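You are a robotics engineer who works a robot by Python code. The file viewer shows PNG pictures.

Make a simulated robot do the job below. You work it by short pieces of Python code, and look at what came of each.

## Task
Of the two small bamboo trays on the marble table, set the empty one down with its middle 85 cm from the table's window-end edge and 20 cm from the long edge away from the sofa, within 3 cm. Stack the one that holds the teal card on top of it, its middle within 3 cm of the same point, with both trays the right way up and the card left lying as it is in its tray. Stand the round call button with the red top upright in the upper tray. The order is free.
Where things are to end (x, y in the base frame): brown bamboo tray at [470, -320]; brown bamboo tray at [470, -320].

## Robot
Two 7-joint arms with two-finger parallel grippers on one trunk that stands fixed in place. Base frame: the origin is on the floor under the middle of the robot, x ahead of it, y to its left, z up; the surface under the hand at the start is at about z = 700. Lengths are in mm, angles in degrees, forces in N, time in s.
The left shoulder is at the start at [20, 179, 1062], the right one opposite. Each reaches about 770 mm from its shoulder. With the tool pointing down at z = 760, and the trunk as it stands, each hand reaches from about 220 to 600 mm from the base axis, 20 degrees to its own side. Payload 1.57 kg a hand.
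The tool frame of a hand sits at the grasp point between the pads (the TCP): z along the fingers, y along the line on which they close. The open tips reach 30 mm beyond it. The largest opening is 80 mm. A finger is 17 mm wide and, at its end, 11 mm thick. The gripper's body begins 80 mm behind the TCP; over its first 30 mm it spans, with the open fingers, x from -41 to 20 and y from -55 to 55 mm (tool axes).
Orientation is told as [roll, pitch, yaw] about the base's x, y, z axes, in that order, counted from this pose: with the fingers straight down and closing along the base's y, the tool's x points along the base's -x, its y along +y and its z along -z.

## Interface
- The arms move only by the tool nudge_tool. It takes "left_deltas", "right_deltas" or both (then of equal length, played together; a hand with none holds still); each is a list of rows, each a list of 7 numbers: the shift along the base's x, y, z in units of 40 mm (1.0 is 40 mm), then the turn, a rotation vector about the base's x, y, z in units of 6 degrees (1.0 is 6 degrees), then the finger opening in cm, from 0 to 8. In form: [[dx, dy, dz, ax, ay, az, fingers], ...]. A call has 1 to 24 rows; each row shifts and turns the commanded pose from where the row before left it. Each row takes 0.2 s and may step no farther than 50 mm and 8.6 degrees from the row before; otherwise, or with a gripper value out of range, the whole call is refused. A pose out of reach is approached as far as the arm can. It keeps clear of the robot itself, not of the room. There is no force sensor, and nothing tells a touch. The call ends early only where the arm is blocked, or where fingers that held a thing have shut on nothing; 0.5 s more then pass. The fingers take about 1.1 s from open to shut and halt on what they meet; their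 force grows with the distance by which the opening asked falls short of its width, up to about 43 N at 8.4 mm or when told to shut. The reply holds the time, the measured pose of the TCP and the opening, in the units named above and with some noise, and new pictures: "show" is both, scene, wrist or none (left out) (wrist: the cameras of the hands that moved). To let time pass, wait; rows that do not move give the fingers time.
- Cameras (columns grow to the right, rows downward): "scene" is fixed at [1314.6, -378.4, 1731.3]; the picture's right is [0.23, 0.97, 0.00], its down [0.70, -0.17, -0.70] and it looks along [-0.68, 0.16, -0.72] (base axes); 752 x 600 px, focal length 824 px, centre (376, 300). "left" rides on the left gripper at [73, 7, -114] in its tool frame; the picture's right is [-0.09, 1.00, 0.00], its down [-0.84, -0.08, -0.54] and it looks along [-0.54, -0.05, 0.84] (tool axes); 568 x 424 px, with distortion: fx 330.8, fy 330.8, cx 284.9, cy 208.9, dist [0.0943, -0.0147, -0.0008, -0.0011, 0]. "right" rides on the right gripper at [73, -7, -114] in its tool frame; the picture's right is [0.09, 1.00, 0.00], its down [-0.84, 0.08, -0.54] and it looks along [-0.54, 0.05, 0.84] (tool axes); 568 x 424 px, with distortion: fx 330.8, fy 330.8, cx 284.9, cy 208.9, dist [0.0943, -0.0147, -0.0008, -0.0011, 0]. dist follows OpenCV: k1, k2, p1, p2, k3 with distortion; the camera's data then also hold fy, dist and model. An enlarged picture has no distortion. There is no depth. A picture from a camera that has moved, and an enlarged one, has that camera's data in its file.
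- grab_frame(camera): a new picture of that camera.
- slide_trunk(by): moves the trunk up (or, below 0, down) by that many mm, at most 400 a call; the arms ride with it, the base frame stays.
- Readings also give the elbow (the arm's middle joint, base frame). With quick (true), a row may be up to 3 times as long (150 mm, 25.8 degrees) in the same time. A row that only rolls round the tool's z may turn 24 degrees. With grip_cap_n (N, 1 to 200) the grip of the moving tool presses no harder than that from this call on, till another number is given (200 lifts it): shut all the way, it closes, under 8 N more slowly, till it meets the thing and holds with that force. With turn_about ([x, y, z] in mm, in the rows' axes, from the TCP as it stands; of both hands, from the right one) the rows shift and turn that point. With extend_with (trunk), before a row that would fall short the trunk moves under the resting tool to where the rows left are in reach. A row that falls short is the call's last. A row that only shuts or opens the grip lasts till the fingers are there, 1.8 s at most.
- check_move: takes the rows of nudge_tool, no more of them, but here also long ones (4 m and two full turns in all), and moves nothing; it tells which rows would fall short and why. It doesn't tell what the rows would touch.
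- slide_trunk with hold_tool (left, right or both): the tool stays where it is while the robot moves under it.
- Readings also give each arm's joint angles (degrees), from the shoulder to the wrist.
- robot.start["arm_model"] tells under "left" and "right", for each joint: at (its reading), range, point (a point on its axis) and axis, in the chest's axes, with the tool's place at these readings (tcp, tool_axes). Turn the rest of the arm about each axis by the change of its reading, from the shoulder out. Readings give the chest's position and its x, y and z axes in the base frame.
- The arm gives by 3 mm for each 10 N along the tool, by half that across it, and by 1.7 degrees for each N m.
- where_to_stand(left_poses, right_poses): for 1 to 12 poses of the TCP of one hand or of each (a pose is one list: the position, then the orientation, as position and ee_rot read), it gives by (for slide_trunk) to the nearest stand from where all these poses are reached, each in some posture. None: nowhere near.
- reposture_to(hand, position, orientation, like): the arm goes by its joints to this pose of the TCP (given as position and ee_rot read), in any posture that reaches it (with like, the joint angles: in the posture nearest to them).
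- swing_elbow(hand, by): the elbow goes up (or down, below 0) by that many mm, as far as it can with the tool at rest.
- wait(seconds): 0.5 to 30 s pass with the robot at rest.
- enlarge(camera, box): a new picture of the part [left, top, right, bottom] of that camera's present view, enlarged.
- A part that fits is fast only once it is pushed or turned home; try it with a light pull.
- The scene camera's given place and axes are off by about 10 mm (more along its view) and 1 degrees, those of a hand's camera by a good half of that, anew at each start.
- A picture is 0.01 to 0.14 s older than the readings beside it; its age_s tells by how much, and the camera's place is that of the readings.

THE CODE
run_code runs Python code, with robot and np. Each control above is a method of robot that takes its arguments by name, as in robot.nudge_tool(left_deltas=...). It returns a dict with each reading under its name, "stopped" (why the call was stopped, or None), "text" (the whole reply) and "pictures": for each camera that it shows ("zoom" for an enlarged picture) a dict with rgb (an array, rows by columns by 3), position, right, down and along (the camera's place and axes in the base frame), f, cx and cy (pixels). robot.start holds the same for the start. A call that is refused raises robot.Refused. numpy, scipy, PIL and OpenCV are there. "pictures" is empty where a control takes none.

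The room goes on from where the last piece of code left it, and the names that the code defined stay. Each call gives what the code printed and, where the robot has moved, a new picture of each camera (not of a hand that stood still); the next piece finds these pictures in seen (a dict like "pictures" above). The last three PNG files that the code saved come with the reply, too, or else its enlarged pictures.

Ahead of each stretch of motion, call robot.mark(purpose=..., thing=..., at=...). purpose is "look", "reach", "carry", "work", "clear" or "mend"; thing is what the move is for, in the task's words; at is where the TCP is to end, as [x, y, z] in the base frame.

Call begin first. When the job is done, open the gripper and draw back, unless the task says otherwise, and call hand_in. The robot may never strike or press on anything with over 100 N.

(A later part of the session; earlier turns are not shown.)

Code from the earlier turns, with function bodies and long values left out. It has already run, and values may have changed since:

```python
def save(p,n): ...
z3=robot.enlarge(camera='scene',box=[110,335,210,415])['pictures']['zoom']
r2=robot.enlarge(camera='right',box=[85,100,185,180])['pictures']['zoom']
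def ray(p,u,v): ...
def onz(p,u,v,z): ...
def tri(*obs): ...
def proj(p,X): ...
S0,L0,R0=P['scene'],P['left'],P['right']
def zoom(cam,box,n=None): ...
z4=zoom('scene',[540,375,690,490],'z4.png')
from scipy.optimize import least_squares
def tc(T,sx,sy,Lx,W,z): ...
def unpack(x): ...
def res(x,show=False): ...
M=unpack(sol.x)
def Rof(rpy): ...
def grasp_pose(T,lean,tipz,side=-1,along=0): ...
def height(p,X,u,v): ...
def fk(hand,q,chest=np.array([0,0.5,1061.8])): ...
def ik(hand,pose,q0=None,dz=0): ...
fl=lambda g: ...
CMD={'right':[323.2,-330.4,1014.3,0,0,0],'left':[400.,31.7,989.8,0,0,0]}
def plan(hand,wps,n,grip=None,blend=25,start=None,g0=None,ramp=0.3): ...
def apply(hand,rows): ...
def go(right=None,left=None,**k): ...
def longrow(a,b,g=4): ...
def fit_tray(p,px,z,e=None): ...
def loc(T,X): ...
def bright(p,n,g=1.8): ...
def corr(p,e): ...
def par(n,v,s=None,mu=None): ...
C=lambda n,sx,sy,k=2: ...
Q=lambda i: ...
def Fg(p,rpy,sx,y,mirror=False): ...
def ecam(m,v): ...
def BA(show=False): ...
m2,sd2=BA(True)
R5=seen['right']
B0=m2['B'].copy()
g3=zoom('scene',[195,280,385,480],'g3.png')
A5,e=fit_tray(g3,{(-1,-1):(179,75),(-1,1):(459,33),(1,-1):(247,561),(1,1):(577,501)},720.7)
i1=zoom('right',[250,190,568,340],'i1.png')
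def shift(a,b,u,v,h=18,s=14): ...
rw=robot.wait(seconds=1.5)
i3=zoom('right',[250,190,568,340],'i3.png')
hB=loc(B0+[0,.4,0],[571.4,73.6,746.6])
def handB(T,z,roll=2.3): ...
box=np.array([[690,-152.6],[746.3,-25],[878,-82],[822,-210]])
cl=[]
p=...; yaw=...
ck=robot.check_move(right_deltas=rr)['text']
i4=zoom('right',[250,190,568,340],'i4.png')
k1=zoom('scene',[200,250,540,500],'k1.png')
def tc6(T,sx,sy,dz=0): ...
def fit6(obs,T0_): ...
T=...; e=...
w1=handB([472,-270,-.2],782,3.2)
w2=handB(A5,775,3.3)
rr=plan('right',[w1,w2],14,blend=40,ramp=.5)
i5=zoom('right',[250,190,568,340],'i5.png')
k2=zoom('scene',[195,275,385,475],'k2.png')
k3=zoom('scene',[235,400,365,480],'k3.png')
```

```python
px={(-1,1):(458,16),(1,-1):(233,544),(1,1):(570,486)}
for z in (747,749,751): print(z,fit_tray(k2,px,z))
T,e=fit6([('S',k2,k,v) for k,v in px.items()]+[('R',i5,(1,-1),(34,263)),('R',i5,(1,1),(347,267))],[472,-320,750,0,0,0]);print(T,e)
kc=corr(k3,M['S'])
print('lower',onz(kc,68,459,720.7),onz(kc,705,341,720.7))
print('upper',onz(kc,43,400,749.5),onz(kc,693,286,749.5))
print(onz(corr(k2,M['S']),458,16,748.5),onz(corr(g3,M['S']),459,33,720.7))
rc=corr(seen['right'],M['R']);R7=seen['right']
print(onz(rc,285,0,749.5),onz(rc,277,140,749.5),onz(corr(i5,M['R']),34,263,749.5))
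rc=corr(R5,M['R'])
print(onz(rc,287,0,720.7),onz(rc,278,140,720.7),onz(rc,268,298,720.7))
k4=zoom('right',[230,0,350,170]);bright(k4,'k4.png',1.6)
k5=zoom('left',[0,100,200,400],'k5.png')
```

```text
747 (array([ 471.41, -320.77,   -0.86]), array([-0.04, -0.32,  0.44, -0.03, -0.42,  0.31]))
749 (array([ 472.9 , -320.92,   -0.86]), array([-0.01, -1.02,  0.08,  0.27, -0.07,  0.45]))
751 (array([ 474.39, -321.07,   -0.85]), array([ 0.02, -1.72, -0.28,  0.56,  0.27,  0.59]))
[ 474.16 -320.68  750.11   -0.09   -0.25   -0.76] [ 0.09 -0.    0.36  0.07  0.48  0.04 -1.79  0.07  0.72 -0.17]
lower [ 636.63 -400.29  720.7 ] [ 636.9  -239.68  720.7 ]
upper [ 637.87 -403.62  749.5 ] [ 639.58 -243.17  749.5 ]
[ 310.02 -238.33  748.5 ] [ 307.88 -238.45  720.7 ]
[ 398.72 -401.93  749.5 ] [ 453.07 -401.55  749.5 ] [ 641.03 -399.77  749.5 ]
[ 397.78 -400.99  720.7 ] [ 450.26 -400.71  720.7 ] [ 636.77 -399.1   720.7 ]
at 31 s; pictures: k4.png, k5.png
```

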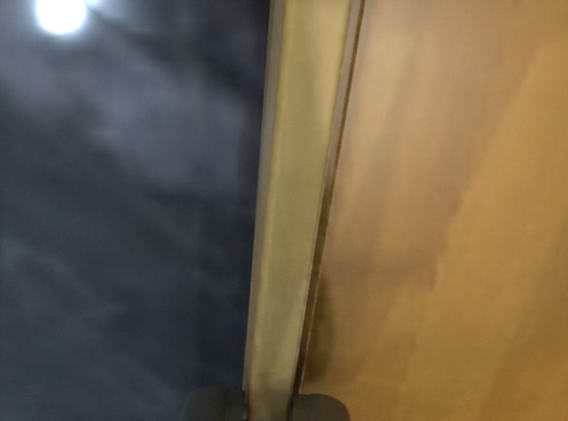

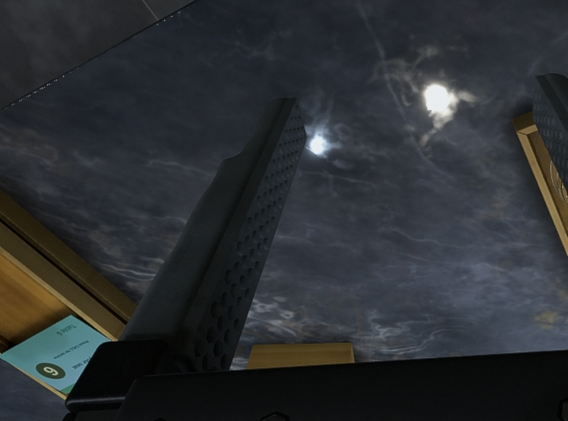

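```python
c=CMD['right'];w=fl(np.r_[np.array(c[:3])+[-1.0,1.2,-9.2],(Rof([0,0,.65])*Rof(c[3:])).as_euler('xyz',degrees=True)])
r=go(plan('right',[w],5,ramp=.5))
i6=zoom('right',[250,190,568,340])
print(shift(i5,i6,420,135),shift(i5,i6,350,245),shift(i5,i6,230,210))
k6=zoom('scene',[195,275,385,475],'k6.png')
k7=zoom('scene',[235,400,365,480],'k7.png')
k8=zoom('left',[0,220,110,380],'k8.png')
```

```text
t: 32.0
left_position: [320.6, 269.5, 1001.8]
left_ee_rot: [0.1, 0.1, -20.2]
left_gripper_width: 80.5
left_joint angles: [107.5, 69.3, -79.5, 115.5, 108.0, -111.2, 30.0]
left_elbow: [139.1, 443.7, 1103.1]
right_position: [463.4, -397.9, 767.4]
right_ee_rot: [3.5, -23.1, -0.9]
right_gripper_width: 7.5
right_joint angles: [80.0, 73.6, -97.3, 88.4, 83.8, -49.9, 17.5]
right_elbow: [125.8, -450.1, 1039.9]
right joints allow a turn about the tool's z of: [150.0, -190.0]
trunk travel left (down, up): [-115.0, 455.0]
chest position: [0.3, -0.4, 1063.9]
chest axes: [[1.0, 0.0, 0.0001], [0.0, 1.0, -0.0002], [-0.0001, 0.0002, 1.0]]
stopped None cmd [ 463.54 -397.34  765.8     3.58  -22.96   -0.92]
(array([-1.  , -2.75]), 0.98) (array([-1.5 , -3.25]), 1.0) (array([-0.5 , -2.25]), 0.99)
at 32 s; pictures: scene, right, k6.png, k7.png, k8.png
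```

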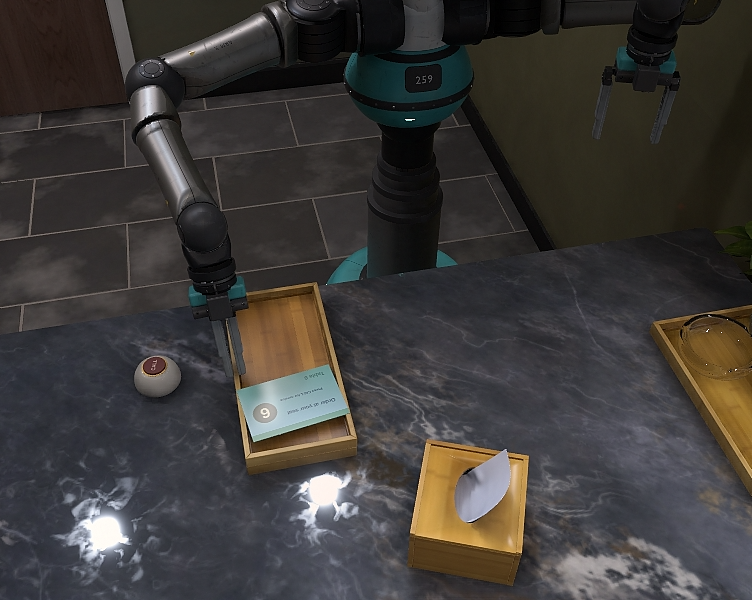

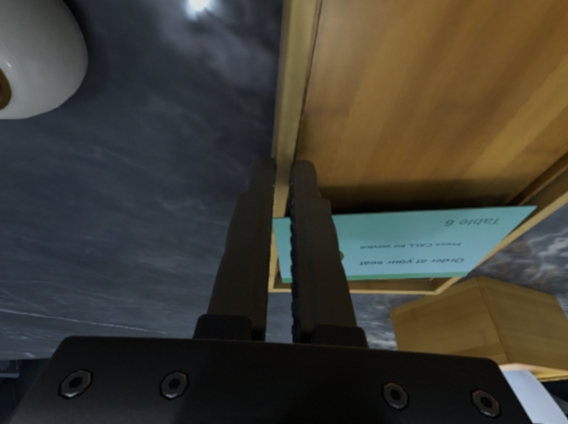

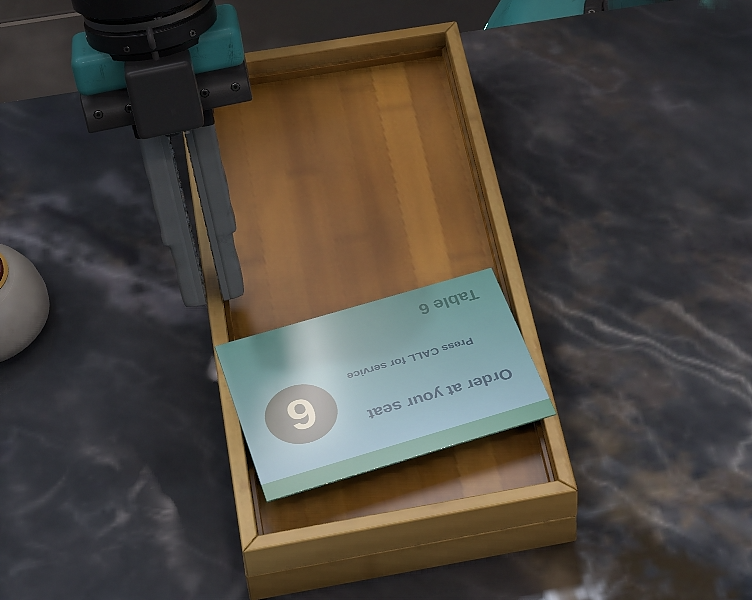

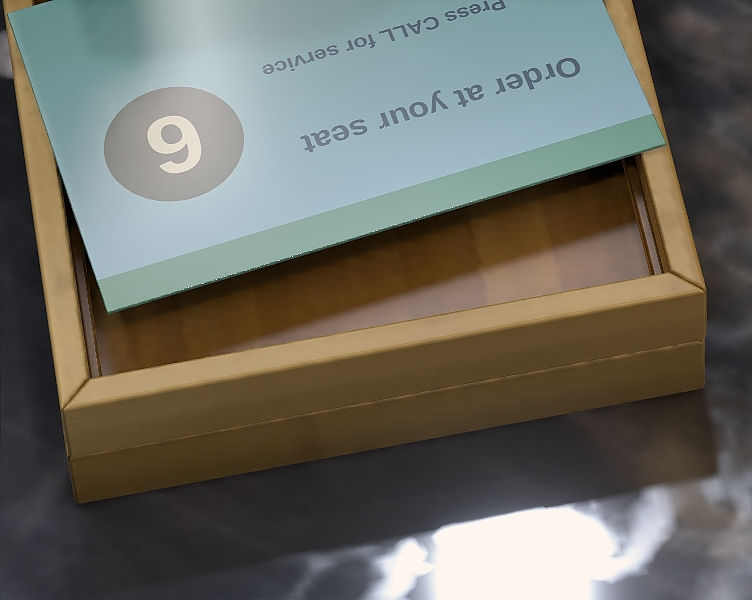

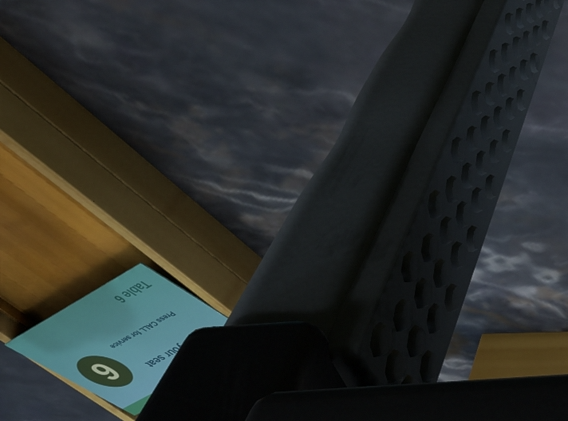

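```python
sil=[(corr(z3,M['S']),[(182,335),(186,290),(200,255),(225,212),(270,175),(360,153),(420,163),(480,197),(520,252),(534,315),(520,365),(480,413),(420,450),(335,468),(270,457),(220,428),(192,385)]),
(corr(r2,M['R']+m2['R0']),[(133,205),(145,155),(180,107),(225,82),(265,76),(320,87),(380,124),(420,175),(439,240),(425,295),(385,337),(340,358),(300,362),(240,349),(185,313),(148,262)]),
(corr(R5,M['R']),[(76,90),(66,55),(40,17),(62,125),(30,144),(2,151)]),
(corr(R7,M['R']),[(96,50),(88,18),(85,82),(55,104),(15,110)])]
zs=np.arange(700,741,2.5)
for cam,pts in sil:
    D=np.array([[np.linalg.norm(onz(cam,u,v,z)[:2]-[432.9,-517.5]) for z in zs] for u,v in pts])
    print(np.round(D.min(0),1))
print(zs)
# fit centre with a simple profile
th=np.linspace(0,2*np.pi,72,endpoint=False)
def f(x):
    cx,cy,R,zc,h,hb=x;zz=np.linspace(700.5,735,36)
    rr=R*np.sqrt(np.clip(1-((zz-zc)/np.where(zz>zc,h,hb))**2,0,1));out=[]
    for cam,pts in sil:
        for u,v in pts:
            o,d=ray(cam,u,v);X=o+np.outer((zz-o[2])/d[2],d)
            out.append((np.hypot(X[:,0]-cx,X[:,1]-cy)-rr).min())
    return np.array(out)
s=least_squares(f,[433,-517.5,35,710,30,20]);print(s.x,np.round(s.fun,1))
n1=zoom('scene',[110,335,210,415],'n1.png')
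```

```text
[31.7 33.6 35.3 35.8 35.5 35.1 34.9 34.5 33.4 32.5 31.3 29.6 27.9 26.
 23.8 21.7 19.6]
[33.4 34.5 35.7 36.  36.  35.6 35.  34.4 33.7 32.1 30.5 28.7 26.9 25.2
 23.4 21.7 19.9]
[32.2 34.1 35.5 36.4 36.9 36.3 36.  36.  34.8 33.3 32.1 30.8 28.8 27.2
 26.2 25.7 25.9]
[33.8 35.  36.2 37.  36.8 36.5 36.3 36.3 35.3 34.  32.9 31.8 29.5 27.5
 25.7 24.1 22.9]
[700.  702.5 705.  707.5 710.  712.5 715.  717.5 720.  722.5 725.  727.5
 730.  732.5 735.  737.5 740. ]
[ 432.91 -517.53   36.28  706.17   38.22    8.26] [ 0.4  0.5  0.1  0.8  0.7 -0.3 -0.5 -0.4 -0.6 -0.7 -0.5 -0.5 -0.1  0.3
  0.1  0.2  0.1 -0.1 -0.4 -0.3  0.   0.4  0.4  0.2 -0.2 -0.  -0.2 -0.2
  0.  -0.3 -1.  -1.5 -1.1 -0.5 -0.1  0.4  0.5  0.4  0.4  0.4  0.3  0.7
  1.2  1.1]
at 32 s; pictures: n1.png
```

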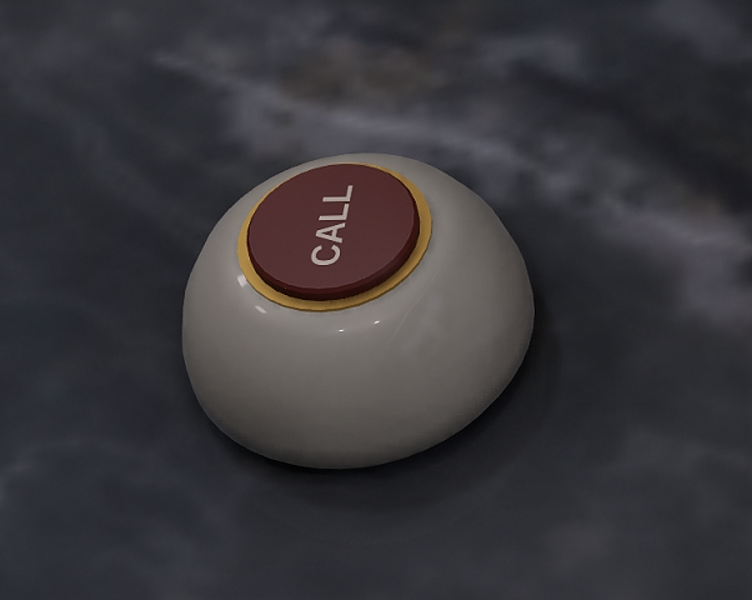

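```python
def tip_pose(tip,lean,yaw=0):
    R=Rof([0,-lean,yaw]);return fl(np.r_[np.array(tip)-30*R.apply([0,0,-1]),0,-lean,yaw])
gC=tip_pose([433.8,-517.3,704],10);pC=list(gC);pC[2]+=42;pC[0]-=3
w1=list(CMD['right']);w1[2]+=34
w2=list(pC);w2[2]+=22;w2[1]+=8
rr=plan('right',[w1,w2,pC],11,grip=8,blend=14)
rr[0][6]=rr[1][6]=3.0
print(np.cumsum(np.array(rr)[:,:3]*40,0)+CMD['right'][:3])
ck=robot.check_move(right_deltas=rr+[longrow(pC,gC,8)])['text'];print(ck);assert 'every row' in ck
robot.mark(purpose='clear',thing='bamboo tray with the teal card',at=fl(np.round(w1[:3])))
r=go([[0,0,0,0,0,0,3.0]])
robot.mark(purpose='reach',thing='round call button',at=fl(np.round(gC[:3])))
r=go(rr)
o1_=zoom('right',[160,40,410,230],'o1.png')
o2_=zoom('scene',[100,315,220,415],'o2.png')
o3_=zoom('scene',[195,275,385,475],'o3.png')
```

```text
[[ 463.54 -397.34  768.29]
 [ 463.54 -397.34  779.81]
 [ 462.45 -400.57  795.79]
 [ 456.73 -417.42  799.4 ]
 [ 449.75 -438.01  798.98]
 [ 442.78 -458.6   798.57]
 [ 435.8  -479.19  798.15]
 [ 428.93 -499.56  797.4 ]
 [ 425.74 -512.22  788.27]
 [ 425.59 -516.45  777.88]
 [ 425.59 -517.3   775.54]]
every row is in reach
t: 32.8
left_position: [320.6, 269.4, 1001.8]
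left_ee_rot: [0.1, 0.1, -20.2]
left_gripper_width: 80.5
left_joint angles: [107.5, 69.3, -79.5, 115.5, 108.0, -111.2, 30.0]
left_elbow: [139.1, 443.7, 1103.1]
right_position: [463.4, -396.9, 764.7]
right_ee_rot: [3.5, -23.1, -0.9]
right_gripper_width: 30.7
right_joint angles: [79.7, 73.6, -97.4, 88.6, 83.5, -49.5, 17.7]
right_elbow: [125.4, -449.5, 1037.4]
right joints allow a turn about the tool's z of: [150.0, -190.0]
trunk travel left (down, up): [-115.0, 455.0]
chest position: [0.3, -0.6, 1063.8]
chest axes: [[1.0, 0.0, 0.0], [0.0, 1.0, 0.0], [0.0, 0.0, 1.0]]
stopped None cmd [ 463.54 -397.34  765.8     3.58  -22.96   -0.92]
t: 35.5
left_position: [320.6, 269.4, 1001.8]
left_ee_rot: [0.1, 0.1, -20.2]
left_gripper_width: 80.5
left_joint angles: [107.6, 69.3, -79.5, 115.5, 108.1, -111.2, 30.0]
left_elbow: [139.1, 443.7, 1103.1]
right_position: [425.7, -518.7, 776.2]
right_ee_rot: [-0.3, -10.2, 0.1]
right_gripper_width: 80.2
right_joint angles: [82.6, 72.0, -97.0, 63.0, 96.0, -66.4, -10.1]
right_elbow: [133.0, -445.1, 1045.1]
right joints allow a turn about the tool's z of: [180.0, -160.0]
trunk travel left (down, up): [-115.0, 455.0]
chest position: [0.3, -0.6, 1063.7]
chest axes: [[1.0, 0.0, 0.0], [0.0, 1.0, 0.0], [0.0, 0.0, 1.0]]
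stopped None cmd [ 425.59 -517.3   775.54   -0.    -10.      0.  ]
at 35 s; pictures: scene, right, o1.png, o2.png, o3.png
```

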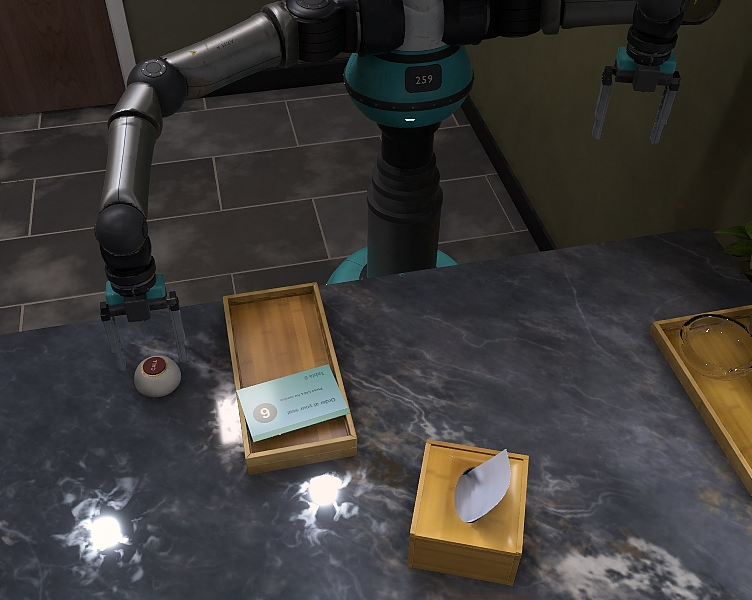

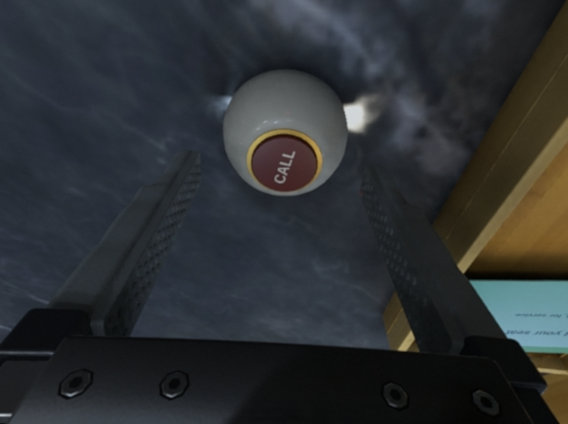

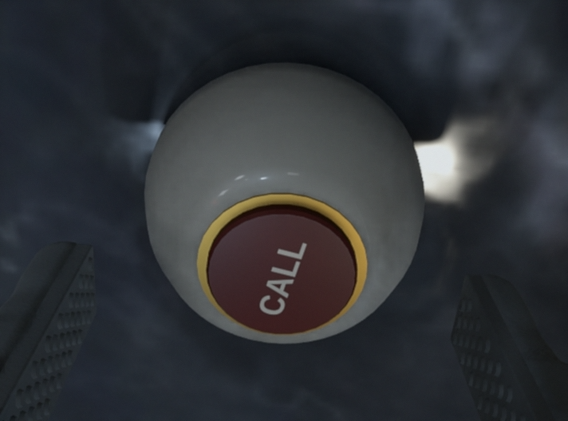

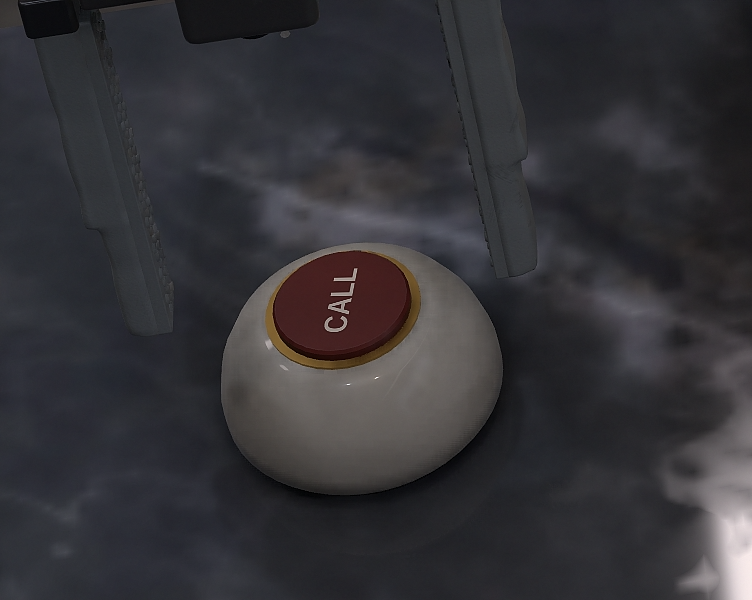

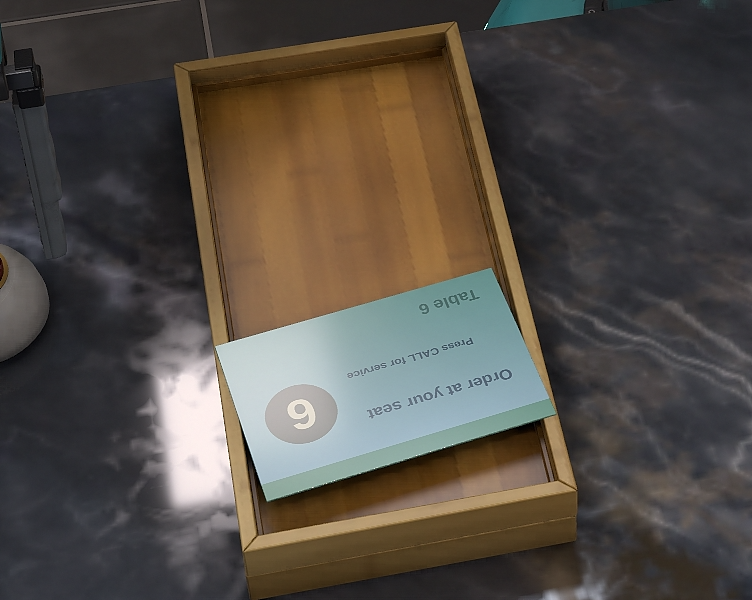

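```python
oc=corr(o1_,M['R'])
X,e=tri((oc,281,274),(corr(z3,M['S']),333,225));print(X,e,onz(oc,281,274,739.9))
print(onz(oc,145,195,710),onz(oc,424,208,710))
Rr=Rof(r['right_ee_rot']);pr=np.array(r['right_position'])
print([proj(corr(o2_,M['S']),pr+Rr.apply([8,s*40.6,-30])) for s in (-1,1)])
B1,e=fit_tray(o3_,{(-1,-1):(174,64),(-1,1):(456,21),(1,-1):(243,551),(1,1):(578,490)},741.3);print(B1,e)
assert np.linalg.norm(X[:2]-[433,-517.5])<2.5
gC=tip_pose([X[0]+1,X[1],704],10)
r=go(plan('right',[gC],6,ramp=.5))
p1_=zoom('right',[160,60,410,260],'p1.png')
p2_=zoom('scene',[100,315,220,415],'p2.png')
```

```text
[ 431.67 -518.08  738.66] [0.1, 0.1] [ 430.81 -518.22  739.9 ]
[ 431.13 -553.59  710.  ] [ 427.76 -482.5   710.  ]
[array([170.78, 324.07]), array([493.08, 272.48])]
[ 471.28 -319.23   -0.  ] [-0.05  0.2   0.32  0.44  0.48  0.15 -0.73 -0.56]
t: 37.1
left_position: [320.6, 269.4, 1001.9]
left_ee_rot: [0.1, 0.1, -20.2]
left_gripper_width: 80.5
left_joint angles: [107.6, 69.3, -79.5, 115.5, 108.1, -111.2, 30.0]
left_elbow: [139.1, 443.7, 1103.1]
right_position: [425.9, -518.6, 734.1]
right_ee_rot: [-0.3, -10.2, 0.1]
right_gripper_width: 80.2
right_joint angles: [76.1, 69.1, -97.1, 59.0, 98.3, -60.2, -12.0]
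right_elbow: [148.1, -441.3, 1027.6]
right joints allow a turn about the tool's z of: [180.0, -160.0]
trunk travel left (down, up): [-115.0, 455.0]
chest position: [0.3, -0.6, 1063.7]
chest axes: [[1.0, 0.0, 0.0], [0.0, 1.0, 0.0], [0.0, 0.0, 1.0]]
stopped None cmd [ 427.46 -518.08  733.54   -0.    -10.      0.  ]
at 37 s; pictures: scene, right, p1.png, p2.png
```

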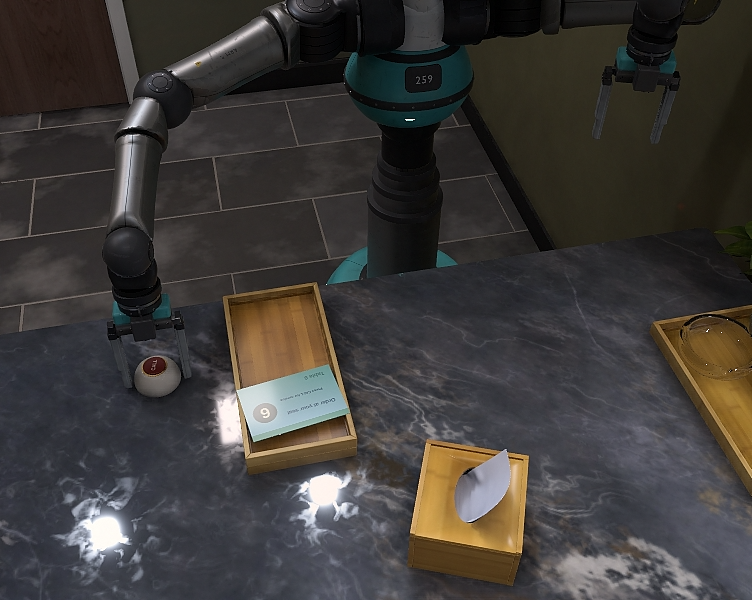

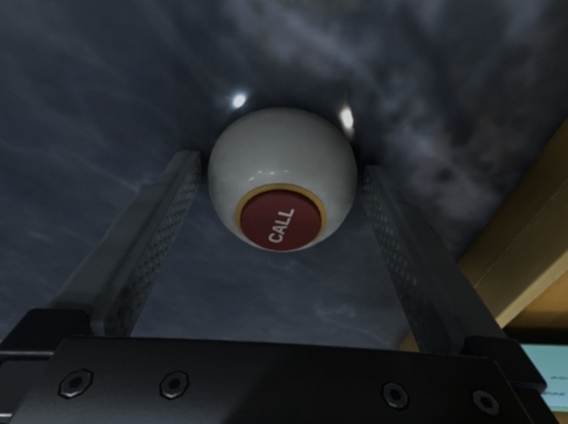

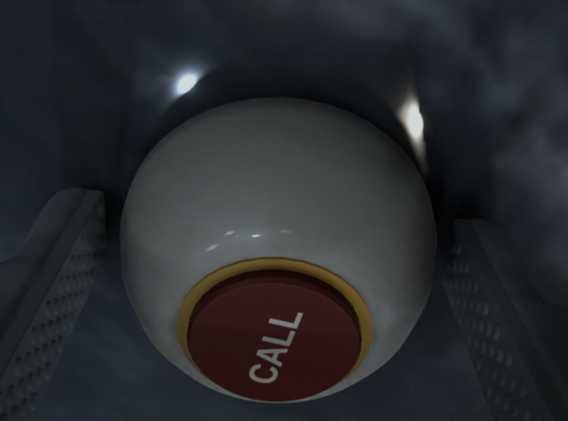

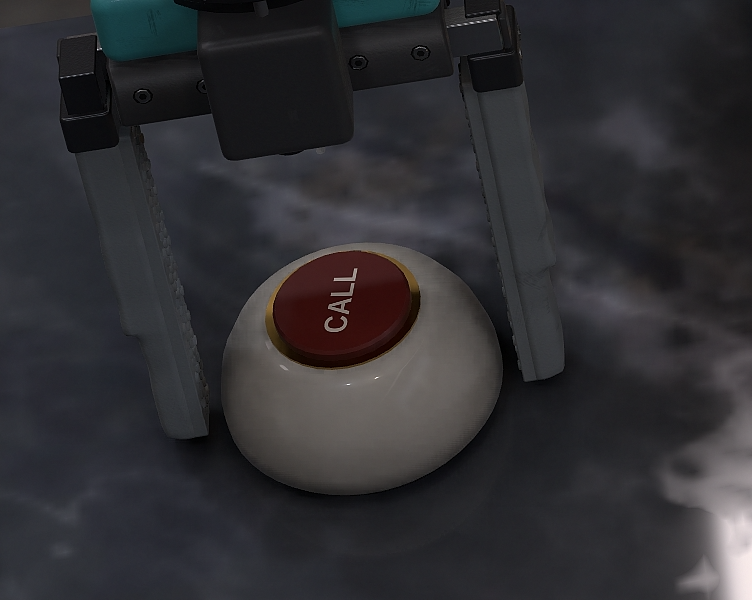

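```python
r=go([[0,0,0,0,0,0,0]],grip_cap_n=22);r8_=r
q0=zoom('right',[160,60,410,260],'q0.png')
assert 67<r['right_gripper_width']<75
robot.mark(purpose='carry',thing='round call button',at=[412,-319,760])
w=list(CMD['right']);w[2]+=55;w[1]+=22;w[0]-=2
r=go(plan('right',[w],5,ramp=.5))
q1=zoom('right',[160,60,410,260],'q1.png');print(shift(q0,q1,275,345,30))
```

```text
t: 37.9
left_position: [320.6, 269.4, 1001.8]
left_ee_rot: [0.1, 0.1, -20.2]
left_gripper_width: 80.5
left_joint angles: [107.6, 69.3, -79.5, 115.5, 108.1, -111.2, 30.0]
left_elbow: [139.1, 443.7, 1103.1]
right_position: [426.3, -518.5, 734.1]
right_ee_rot: [-0.1, -9.8, 0.2]
right_gripper_width: 70.3
right_joint angles: [76.1, 68.7, -97.0, 58.2, 98.4, -60.8, -12.3]
right_elbow: [145.4, -440.4, 1028.7]
right joints allow a turn about the tool's z of: [180.0, -160.0]
trunk travel left (down, up): [-115.0, 455.0]
chest position: [0.3, -0.6, 1063.7]
chest axes: [[1.0, 0.0, 0.0], [0.0, 1.0, 0.0], [0.0, 0.0, 1.0]]
stopped None cmd [ 427.46 -518.08  733.54   -0.    -10.      0.  ]
t: 39.4
left_position: [320.7, 269.4, 1001.7]
left_ee_rot: [0.1, 0.1, -20.2]
left_gripper_width: 80.5
left_joint angles: [107.4, 69.4, -79.6, 115.6, 108.0, -111.1, 29.9]
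left_elbow: [141.6, 442.9, 1105.0]
right_position: [427.0, -495.8, 789.0]
right_ee_rot: [-0.2, -9.8, 0.2]
right_gripper_width: 70.3
right_joint angles: [85.5, 73.2, -98.2, 69.9, 93.6, -68.1, -4.0]
right_elbow: [130.1, -449.3, 1053.0]
right joints allow a turn about the tool's z of: [170.0, -160.0]
trunk travel left (down, up): [-115.0, 455.0]
chest position: [-0.2, -1.1, 1062.8]
chest axes: [[1.0, 0.0, -0.0001], [0.0, 1.0, 0.0], [0.0001, 0.0, 1.0]]
stopped None cmd [ 425.46 -496.08  788.54   -0.    -10.      0.  ]
(array([0., 0.]), 1.0)
at 39 s; pictures: scene, right, q0.png, q1.png
```

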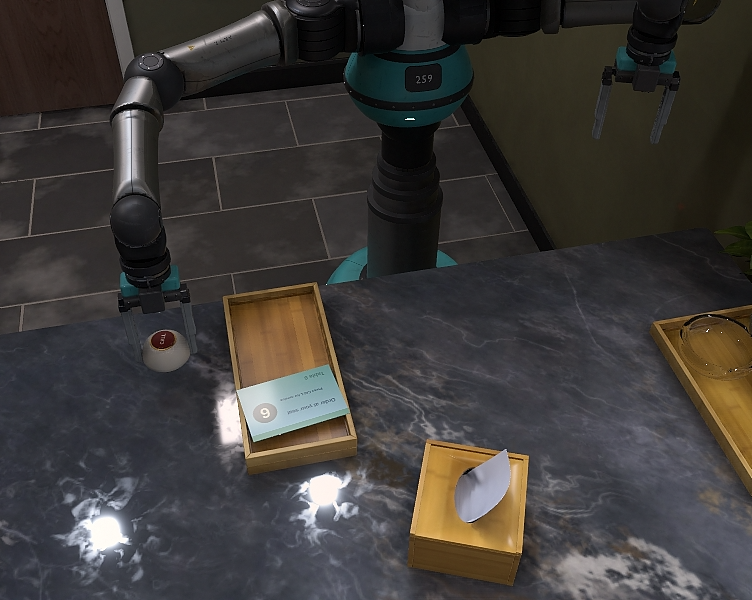

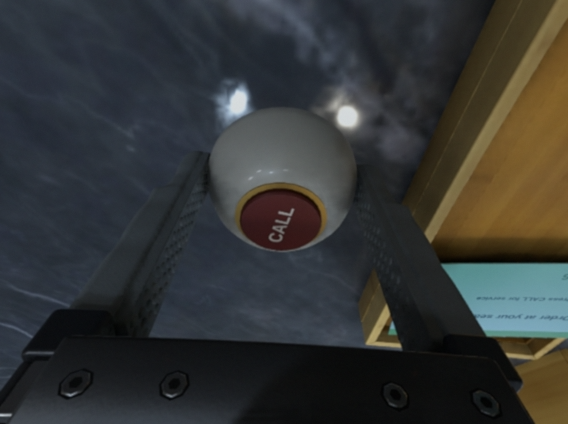

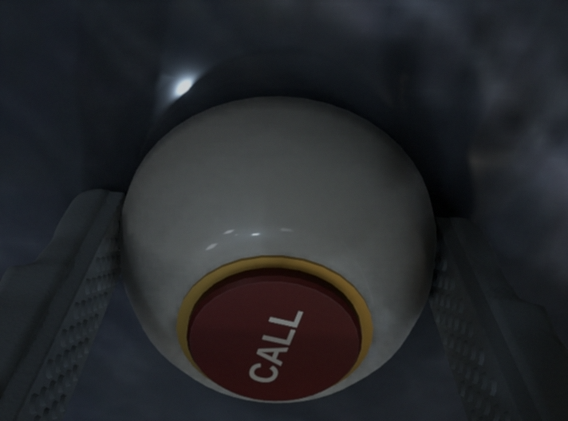

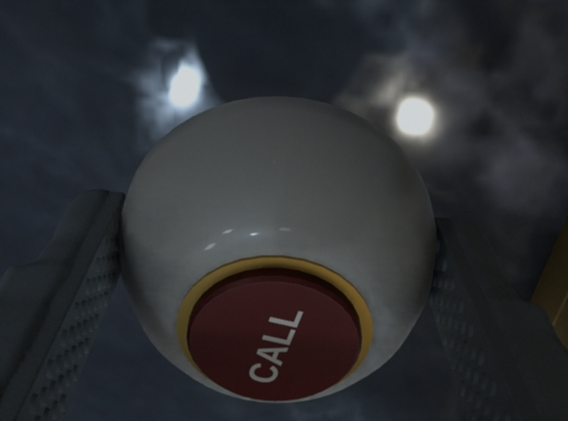

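```python
tg=[414.5,-319.3,758.8,0,-10,0];w=list(tg);w[2]=796
w0=[422,-440,796,0,-10,0]
rr=plan('right',[w0,w,tg],13,blend=22,ramp=.45)
print(np.cumsum(np.array(rr)[:,:3]*40,0)+CMD['right'][:3])
r=go(rr)
q2=zoom('right',[160,60,410,260],'q2.png');print(shift(q0,q2,275,345,30))
q3=zoom('scene',[215,275,345,385],'q3.png')
q4=zoom('left',[0,130,130,330],'q4.png')
```

```text
[[ 425.38 -494.74  788.72]
 [ 424.97 -488.07  789.61]
 [ 424.14 -474.73  791.38]
 [ 422.93 -455.    793.92]
 [ 421.4  -430.32  795.74]
 [ 419.71 -403.08  796.  ]
 [ 418.   -375.65  796.  ]
 [ 416.31 -348.4   796.  ]
 [ 415.   -327.41  792.19]
 [ 414.53 -319.84  779.83]
 [ 414.5  -319.3   766.89]
 [ 414.5  -319.3   760.15]
 [ 414.5  -319.3   758.8 ]]
t: 42.2
left_position: [320.5, 269.4, 1001.9]
left_ee_rot: [0.1, 0.1, -20.2]
left_gripper_width: 80.5
left_joint angles: [107.6, 69.3, -79.5, 115.4, 108.1, -111.3, 30.0]
left_elbow: [141.7, 442.5, 1108.5]
right_position: [414.7, -318.7, 762.0]
right_ee_rot: [-0.2, -9.8, 0.2]
right_gripper_width: 70.3
right_joint angles: [85.2, 68.8, -102.3, 101.9, 78.6, -66.0, 35.9]
right_elbow: [148.5, -440.6, 1043.9]
right joints allow a turn about the tool's z of: [130.0, -210.0]
trunk travel left (down, up): [-115.0, 455.0]
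chest position: [1.2, 0.4, 1061.6]
chest axes: [[1.0, 0.0, 0.0001], [0.0, 1.0, -0.0001], [-0.0001, 0.0001, 1.0]]
stopped None cmd [ 414.5 -319.3  758.8   -0.   -10.     0. ]
(array([ 0.  , -0.25]), 0.99)
at 42 s; pictures: scene, right, q2.png, q3.png, q4.png
```

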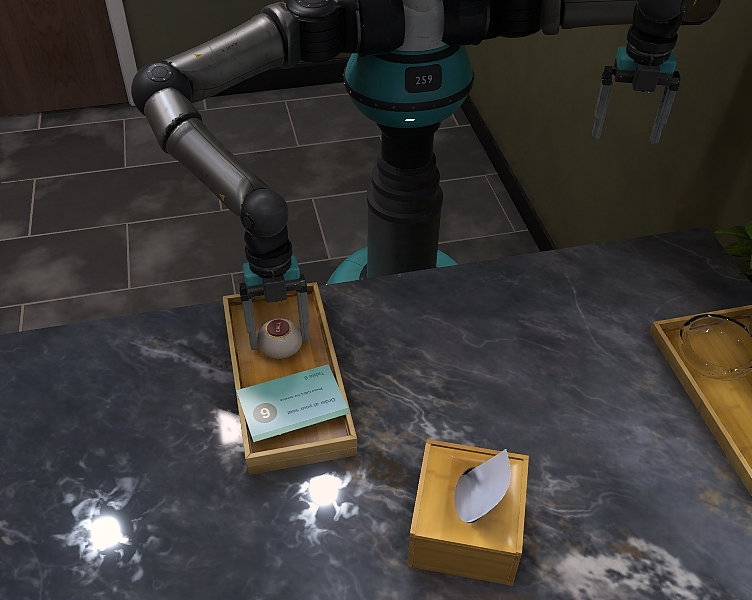

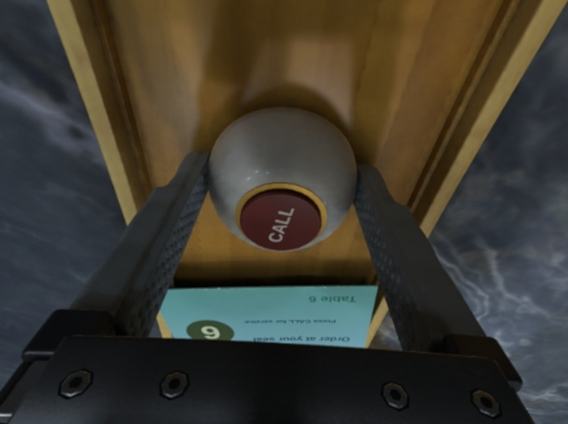

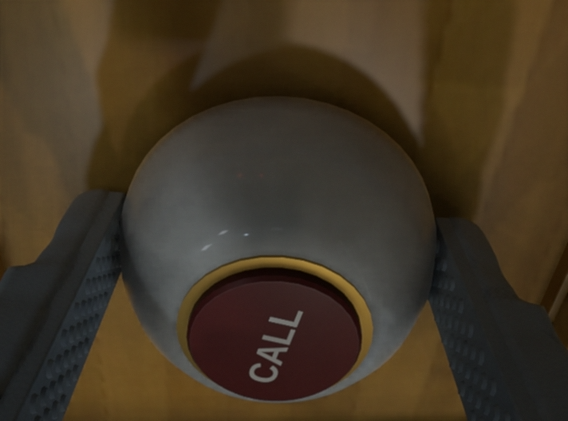

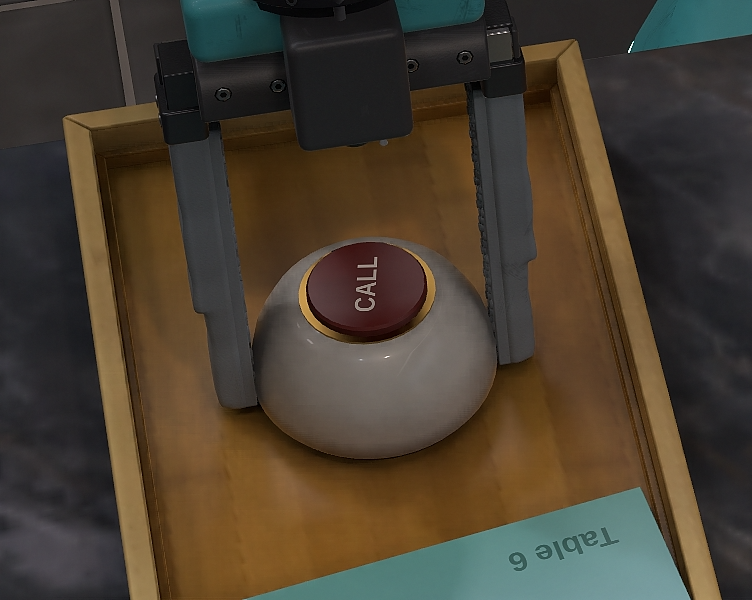

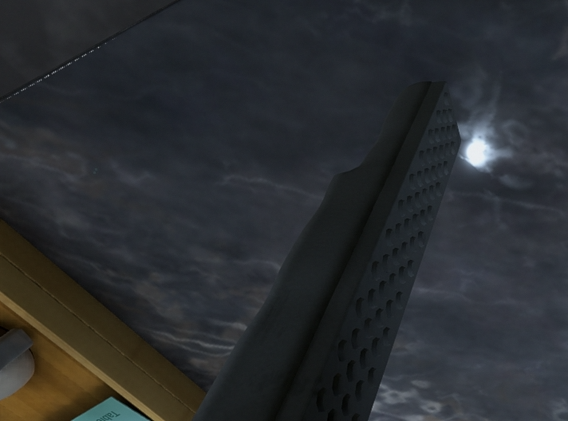

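```python
end=[370,-319.3,920,0,-10,0]
robot.mark(purpose='clear',thing='round call button',at=end[:3])
w=list(CMD['right']);w[2]+=65;w[0]-=5
rr=[[0,0,0,0,0,0,8]]+plan('right',[w,end],9,grip=8,blend=15,ramp=.45)
r=go(rr)
s1=zoom('scene',[195,275,385,480],'s1.png')
s2=zoom('right',[160,20,410,300],'s2.png')
s3=zoom('scene',[225,345,365,480],'s3.png')
```

```text
t: 44.9
left_position: [320.6, 269.4, 1001.8]
left_ee_rot: [0.1, 0.1, -20.2]
left_gripper_width: 80.5
left_joint angles: [107.6, 69.3, -79.5, 115.4, 108.1, -111.3, 30.0]
left_elbow: [141.7, 442.5, 1108.5]
right_position: [371.0, -319.7, 921.5]
right_ee_rot: [-0.2, -9.8, 0.2]
right_gripper_width: 80.0
right_joint angles: [100.5, 77.8, -88.6, 114.8, 90.9, -92.0, 36.8]
right_elbow: [108.1, -456.7, 1077.3]
right joints allow a turn about the tool's z of: [130.0, -210.0]
trunk travel left (down, up): [-115.0, 455.0]
chest position: [1.3, 0.3, 1061.6]
chest axes: [[1.0, 0.0, 0.0], [0.0, 1.0, 0.0], [0.0, 0.0, 1.0]]
stopped None cmd [ 370.  -319.3  920.    -0.   -10.     0. ]
at 45 s; pictures: scene, right, s1.png, s2.png, s3.png
```

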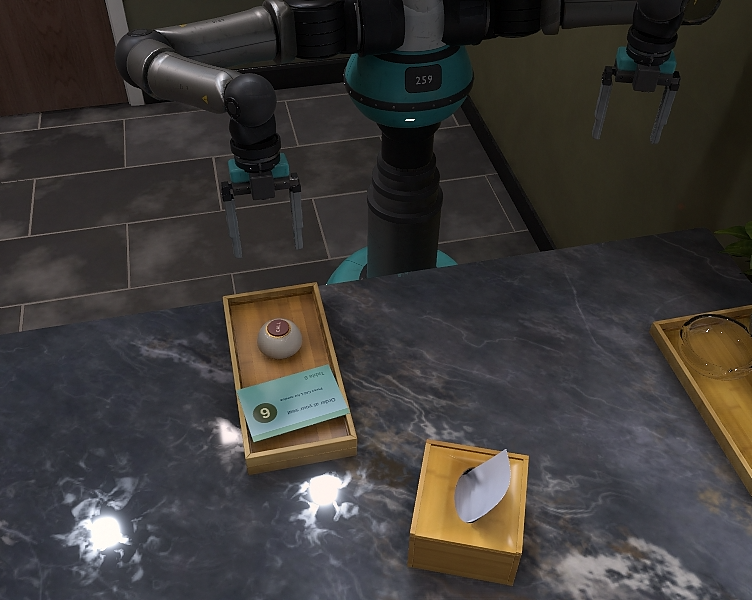

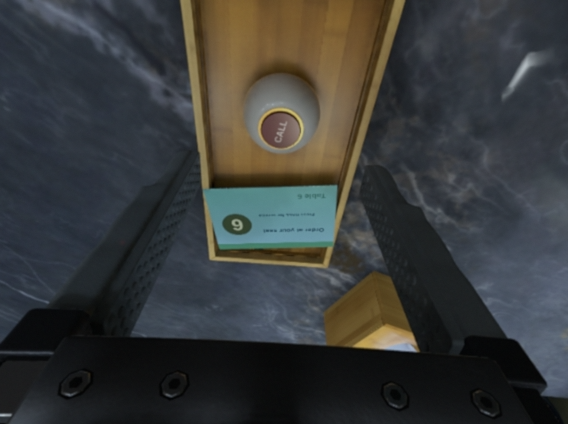

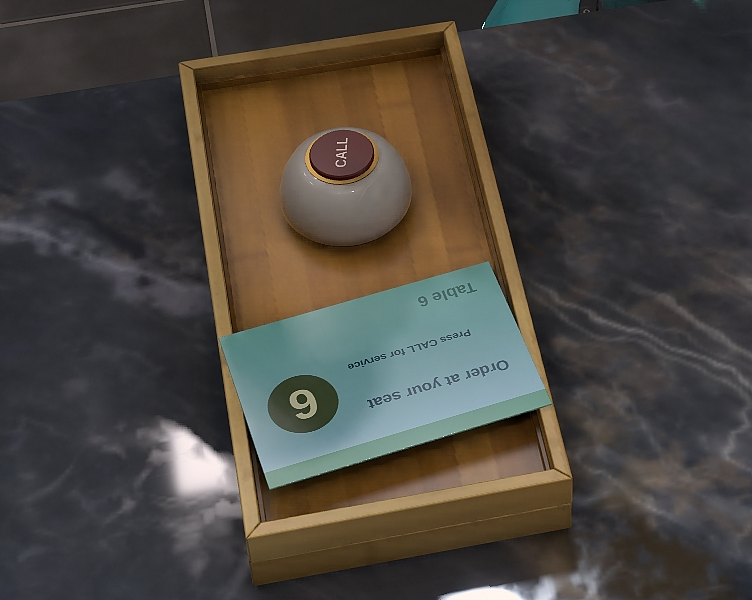

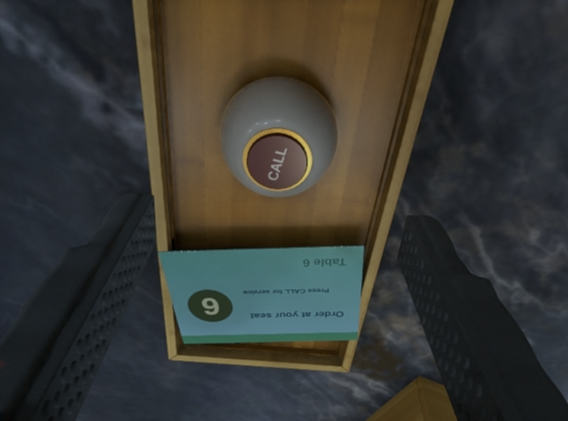

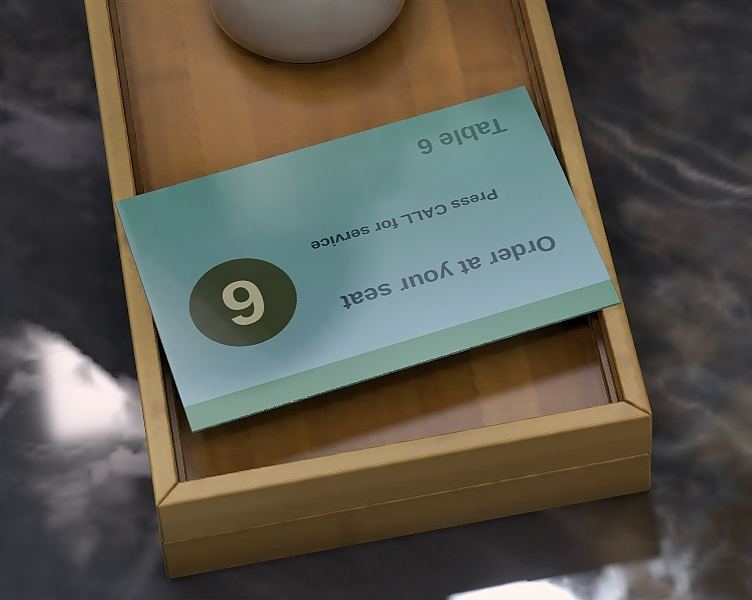

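```python
B2,e=fit_tray(s1,{(-1,-1):(179,62),(-1,1):(454,20),(1,-1):(246,538),(1,1):(573,478)},741.3);print('upper',B2,e)
sc=corr(s3,M['S']);print('lower far corners',onz(sc,168,579,699.8),onz(sc,650,491,699.8))
print('card now',[loc(B2,onz(sc,*q,742.3))[:2] for q in [(115,203),(192,431),(621,301),(525,86)]])
zc=corr(z4,M['S']);print('card start',[loc(B0,onz(zc,*q,721.7))[:2] for q in [(39,141),(167,409),(630,318),(482,59)]])
print('button top',tri((corr(s1,M['S']),342,153),(corr(s2,M['R']),277,164)))
s0=corr(seen['scene'],M['S']);print('table edge',onz(s0,200,303,699.8),'corner',onz(s0,712,228,699.8))
print('box, big tray',shift(S0,seen['scene'],470,500,40),shift(S0,seen['scene'],690,350,35))
```

```text
upper [ 471.2  -319.25   -0.01] [-0.12  0.55  0.36  0.87  0.56 -0.4  -0.79 -0.54]
lower far corners [ 636.29 -400.25  699.8 ] [ 637.35 -240.21  699.8 ]
card now [array([ 41.34, -79.92]), array([139.43, -65.95]), array([118.75,  79.54]), array([20.55, 65.67])]
card start [array([ 40.84, -80.27]), array([139.25, -65.86]), array([119.02,  79.22]), array([20.34, 65.47])]
button top (array([ 421.14, -319.24,  767.94]), [0.7, 0.7])
table edge [ 272.59 -440.17  699.8 ] corner [280.32 536.56 699.8 ]
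box, big tray (array([0., 0.]), 1.0) (array([0., 0.]), 0.98)
at 45 s; pictures: none, as the robot has not moved
```

Request:
hand_in()

```text
Handed in.
```

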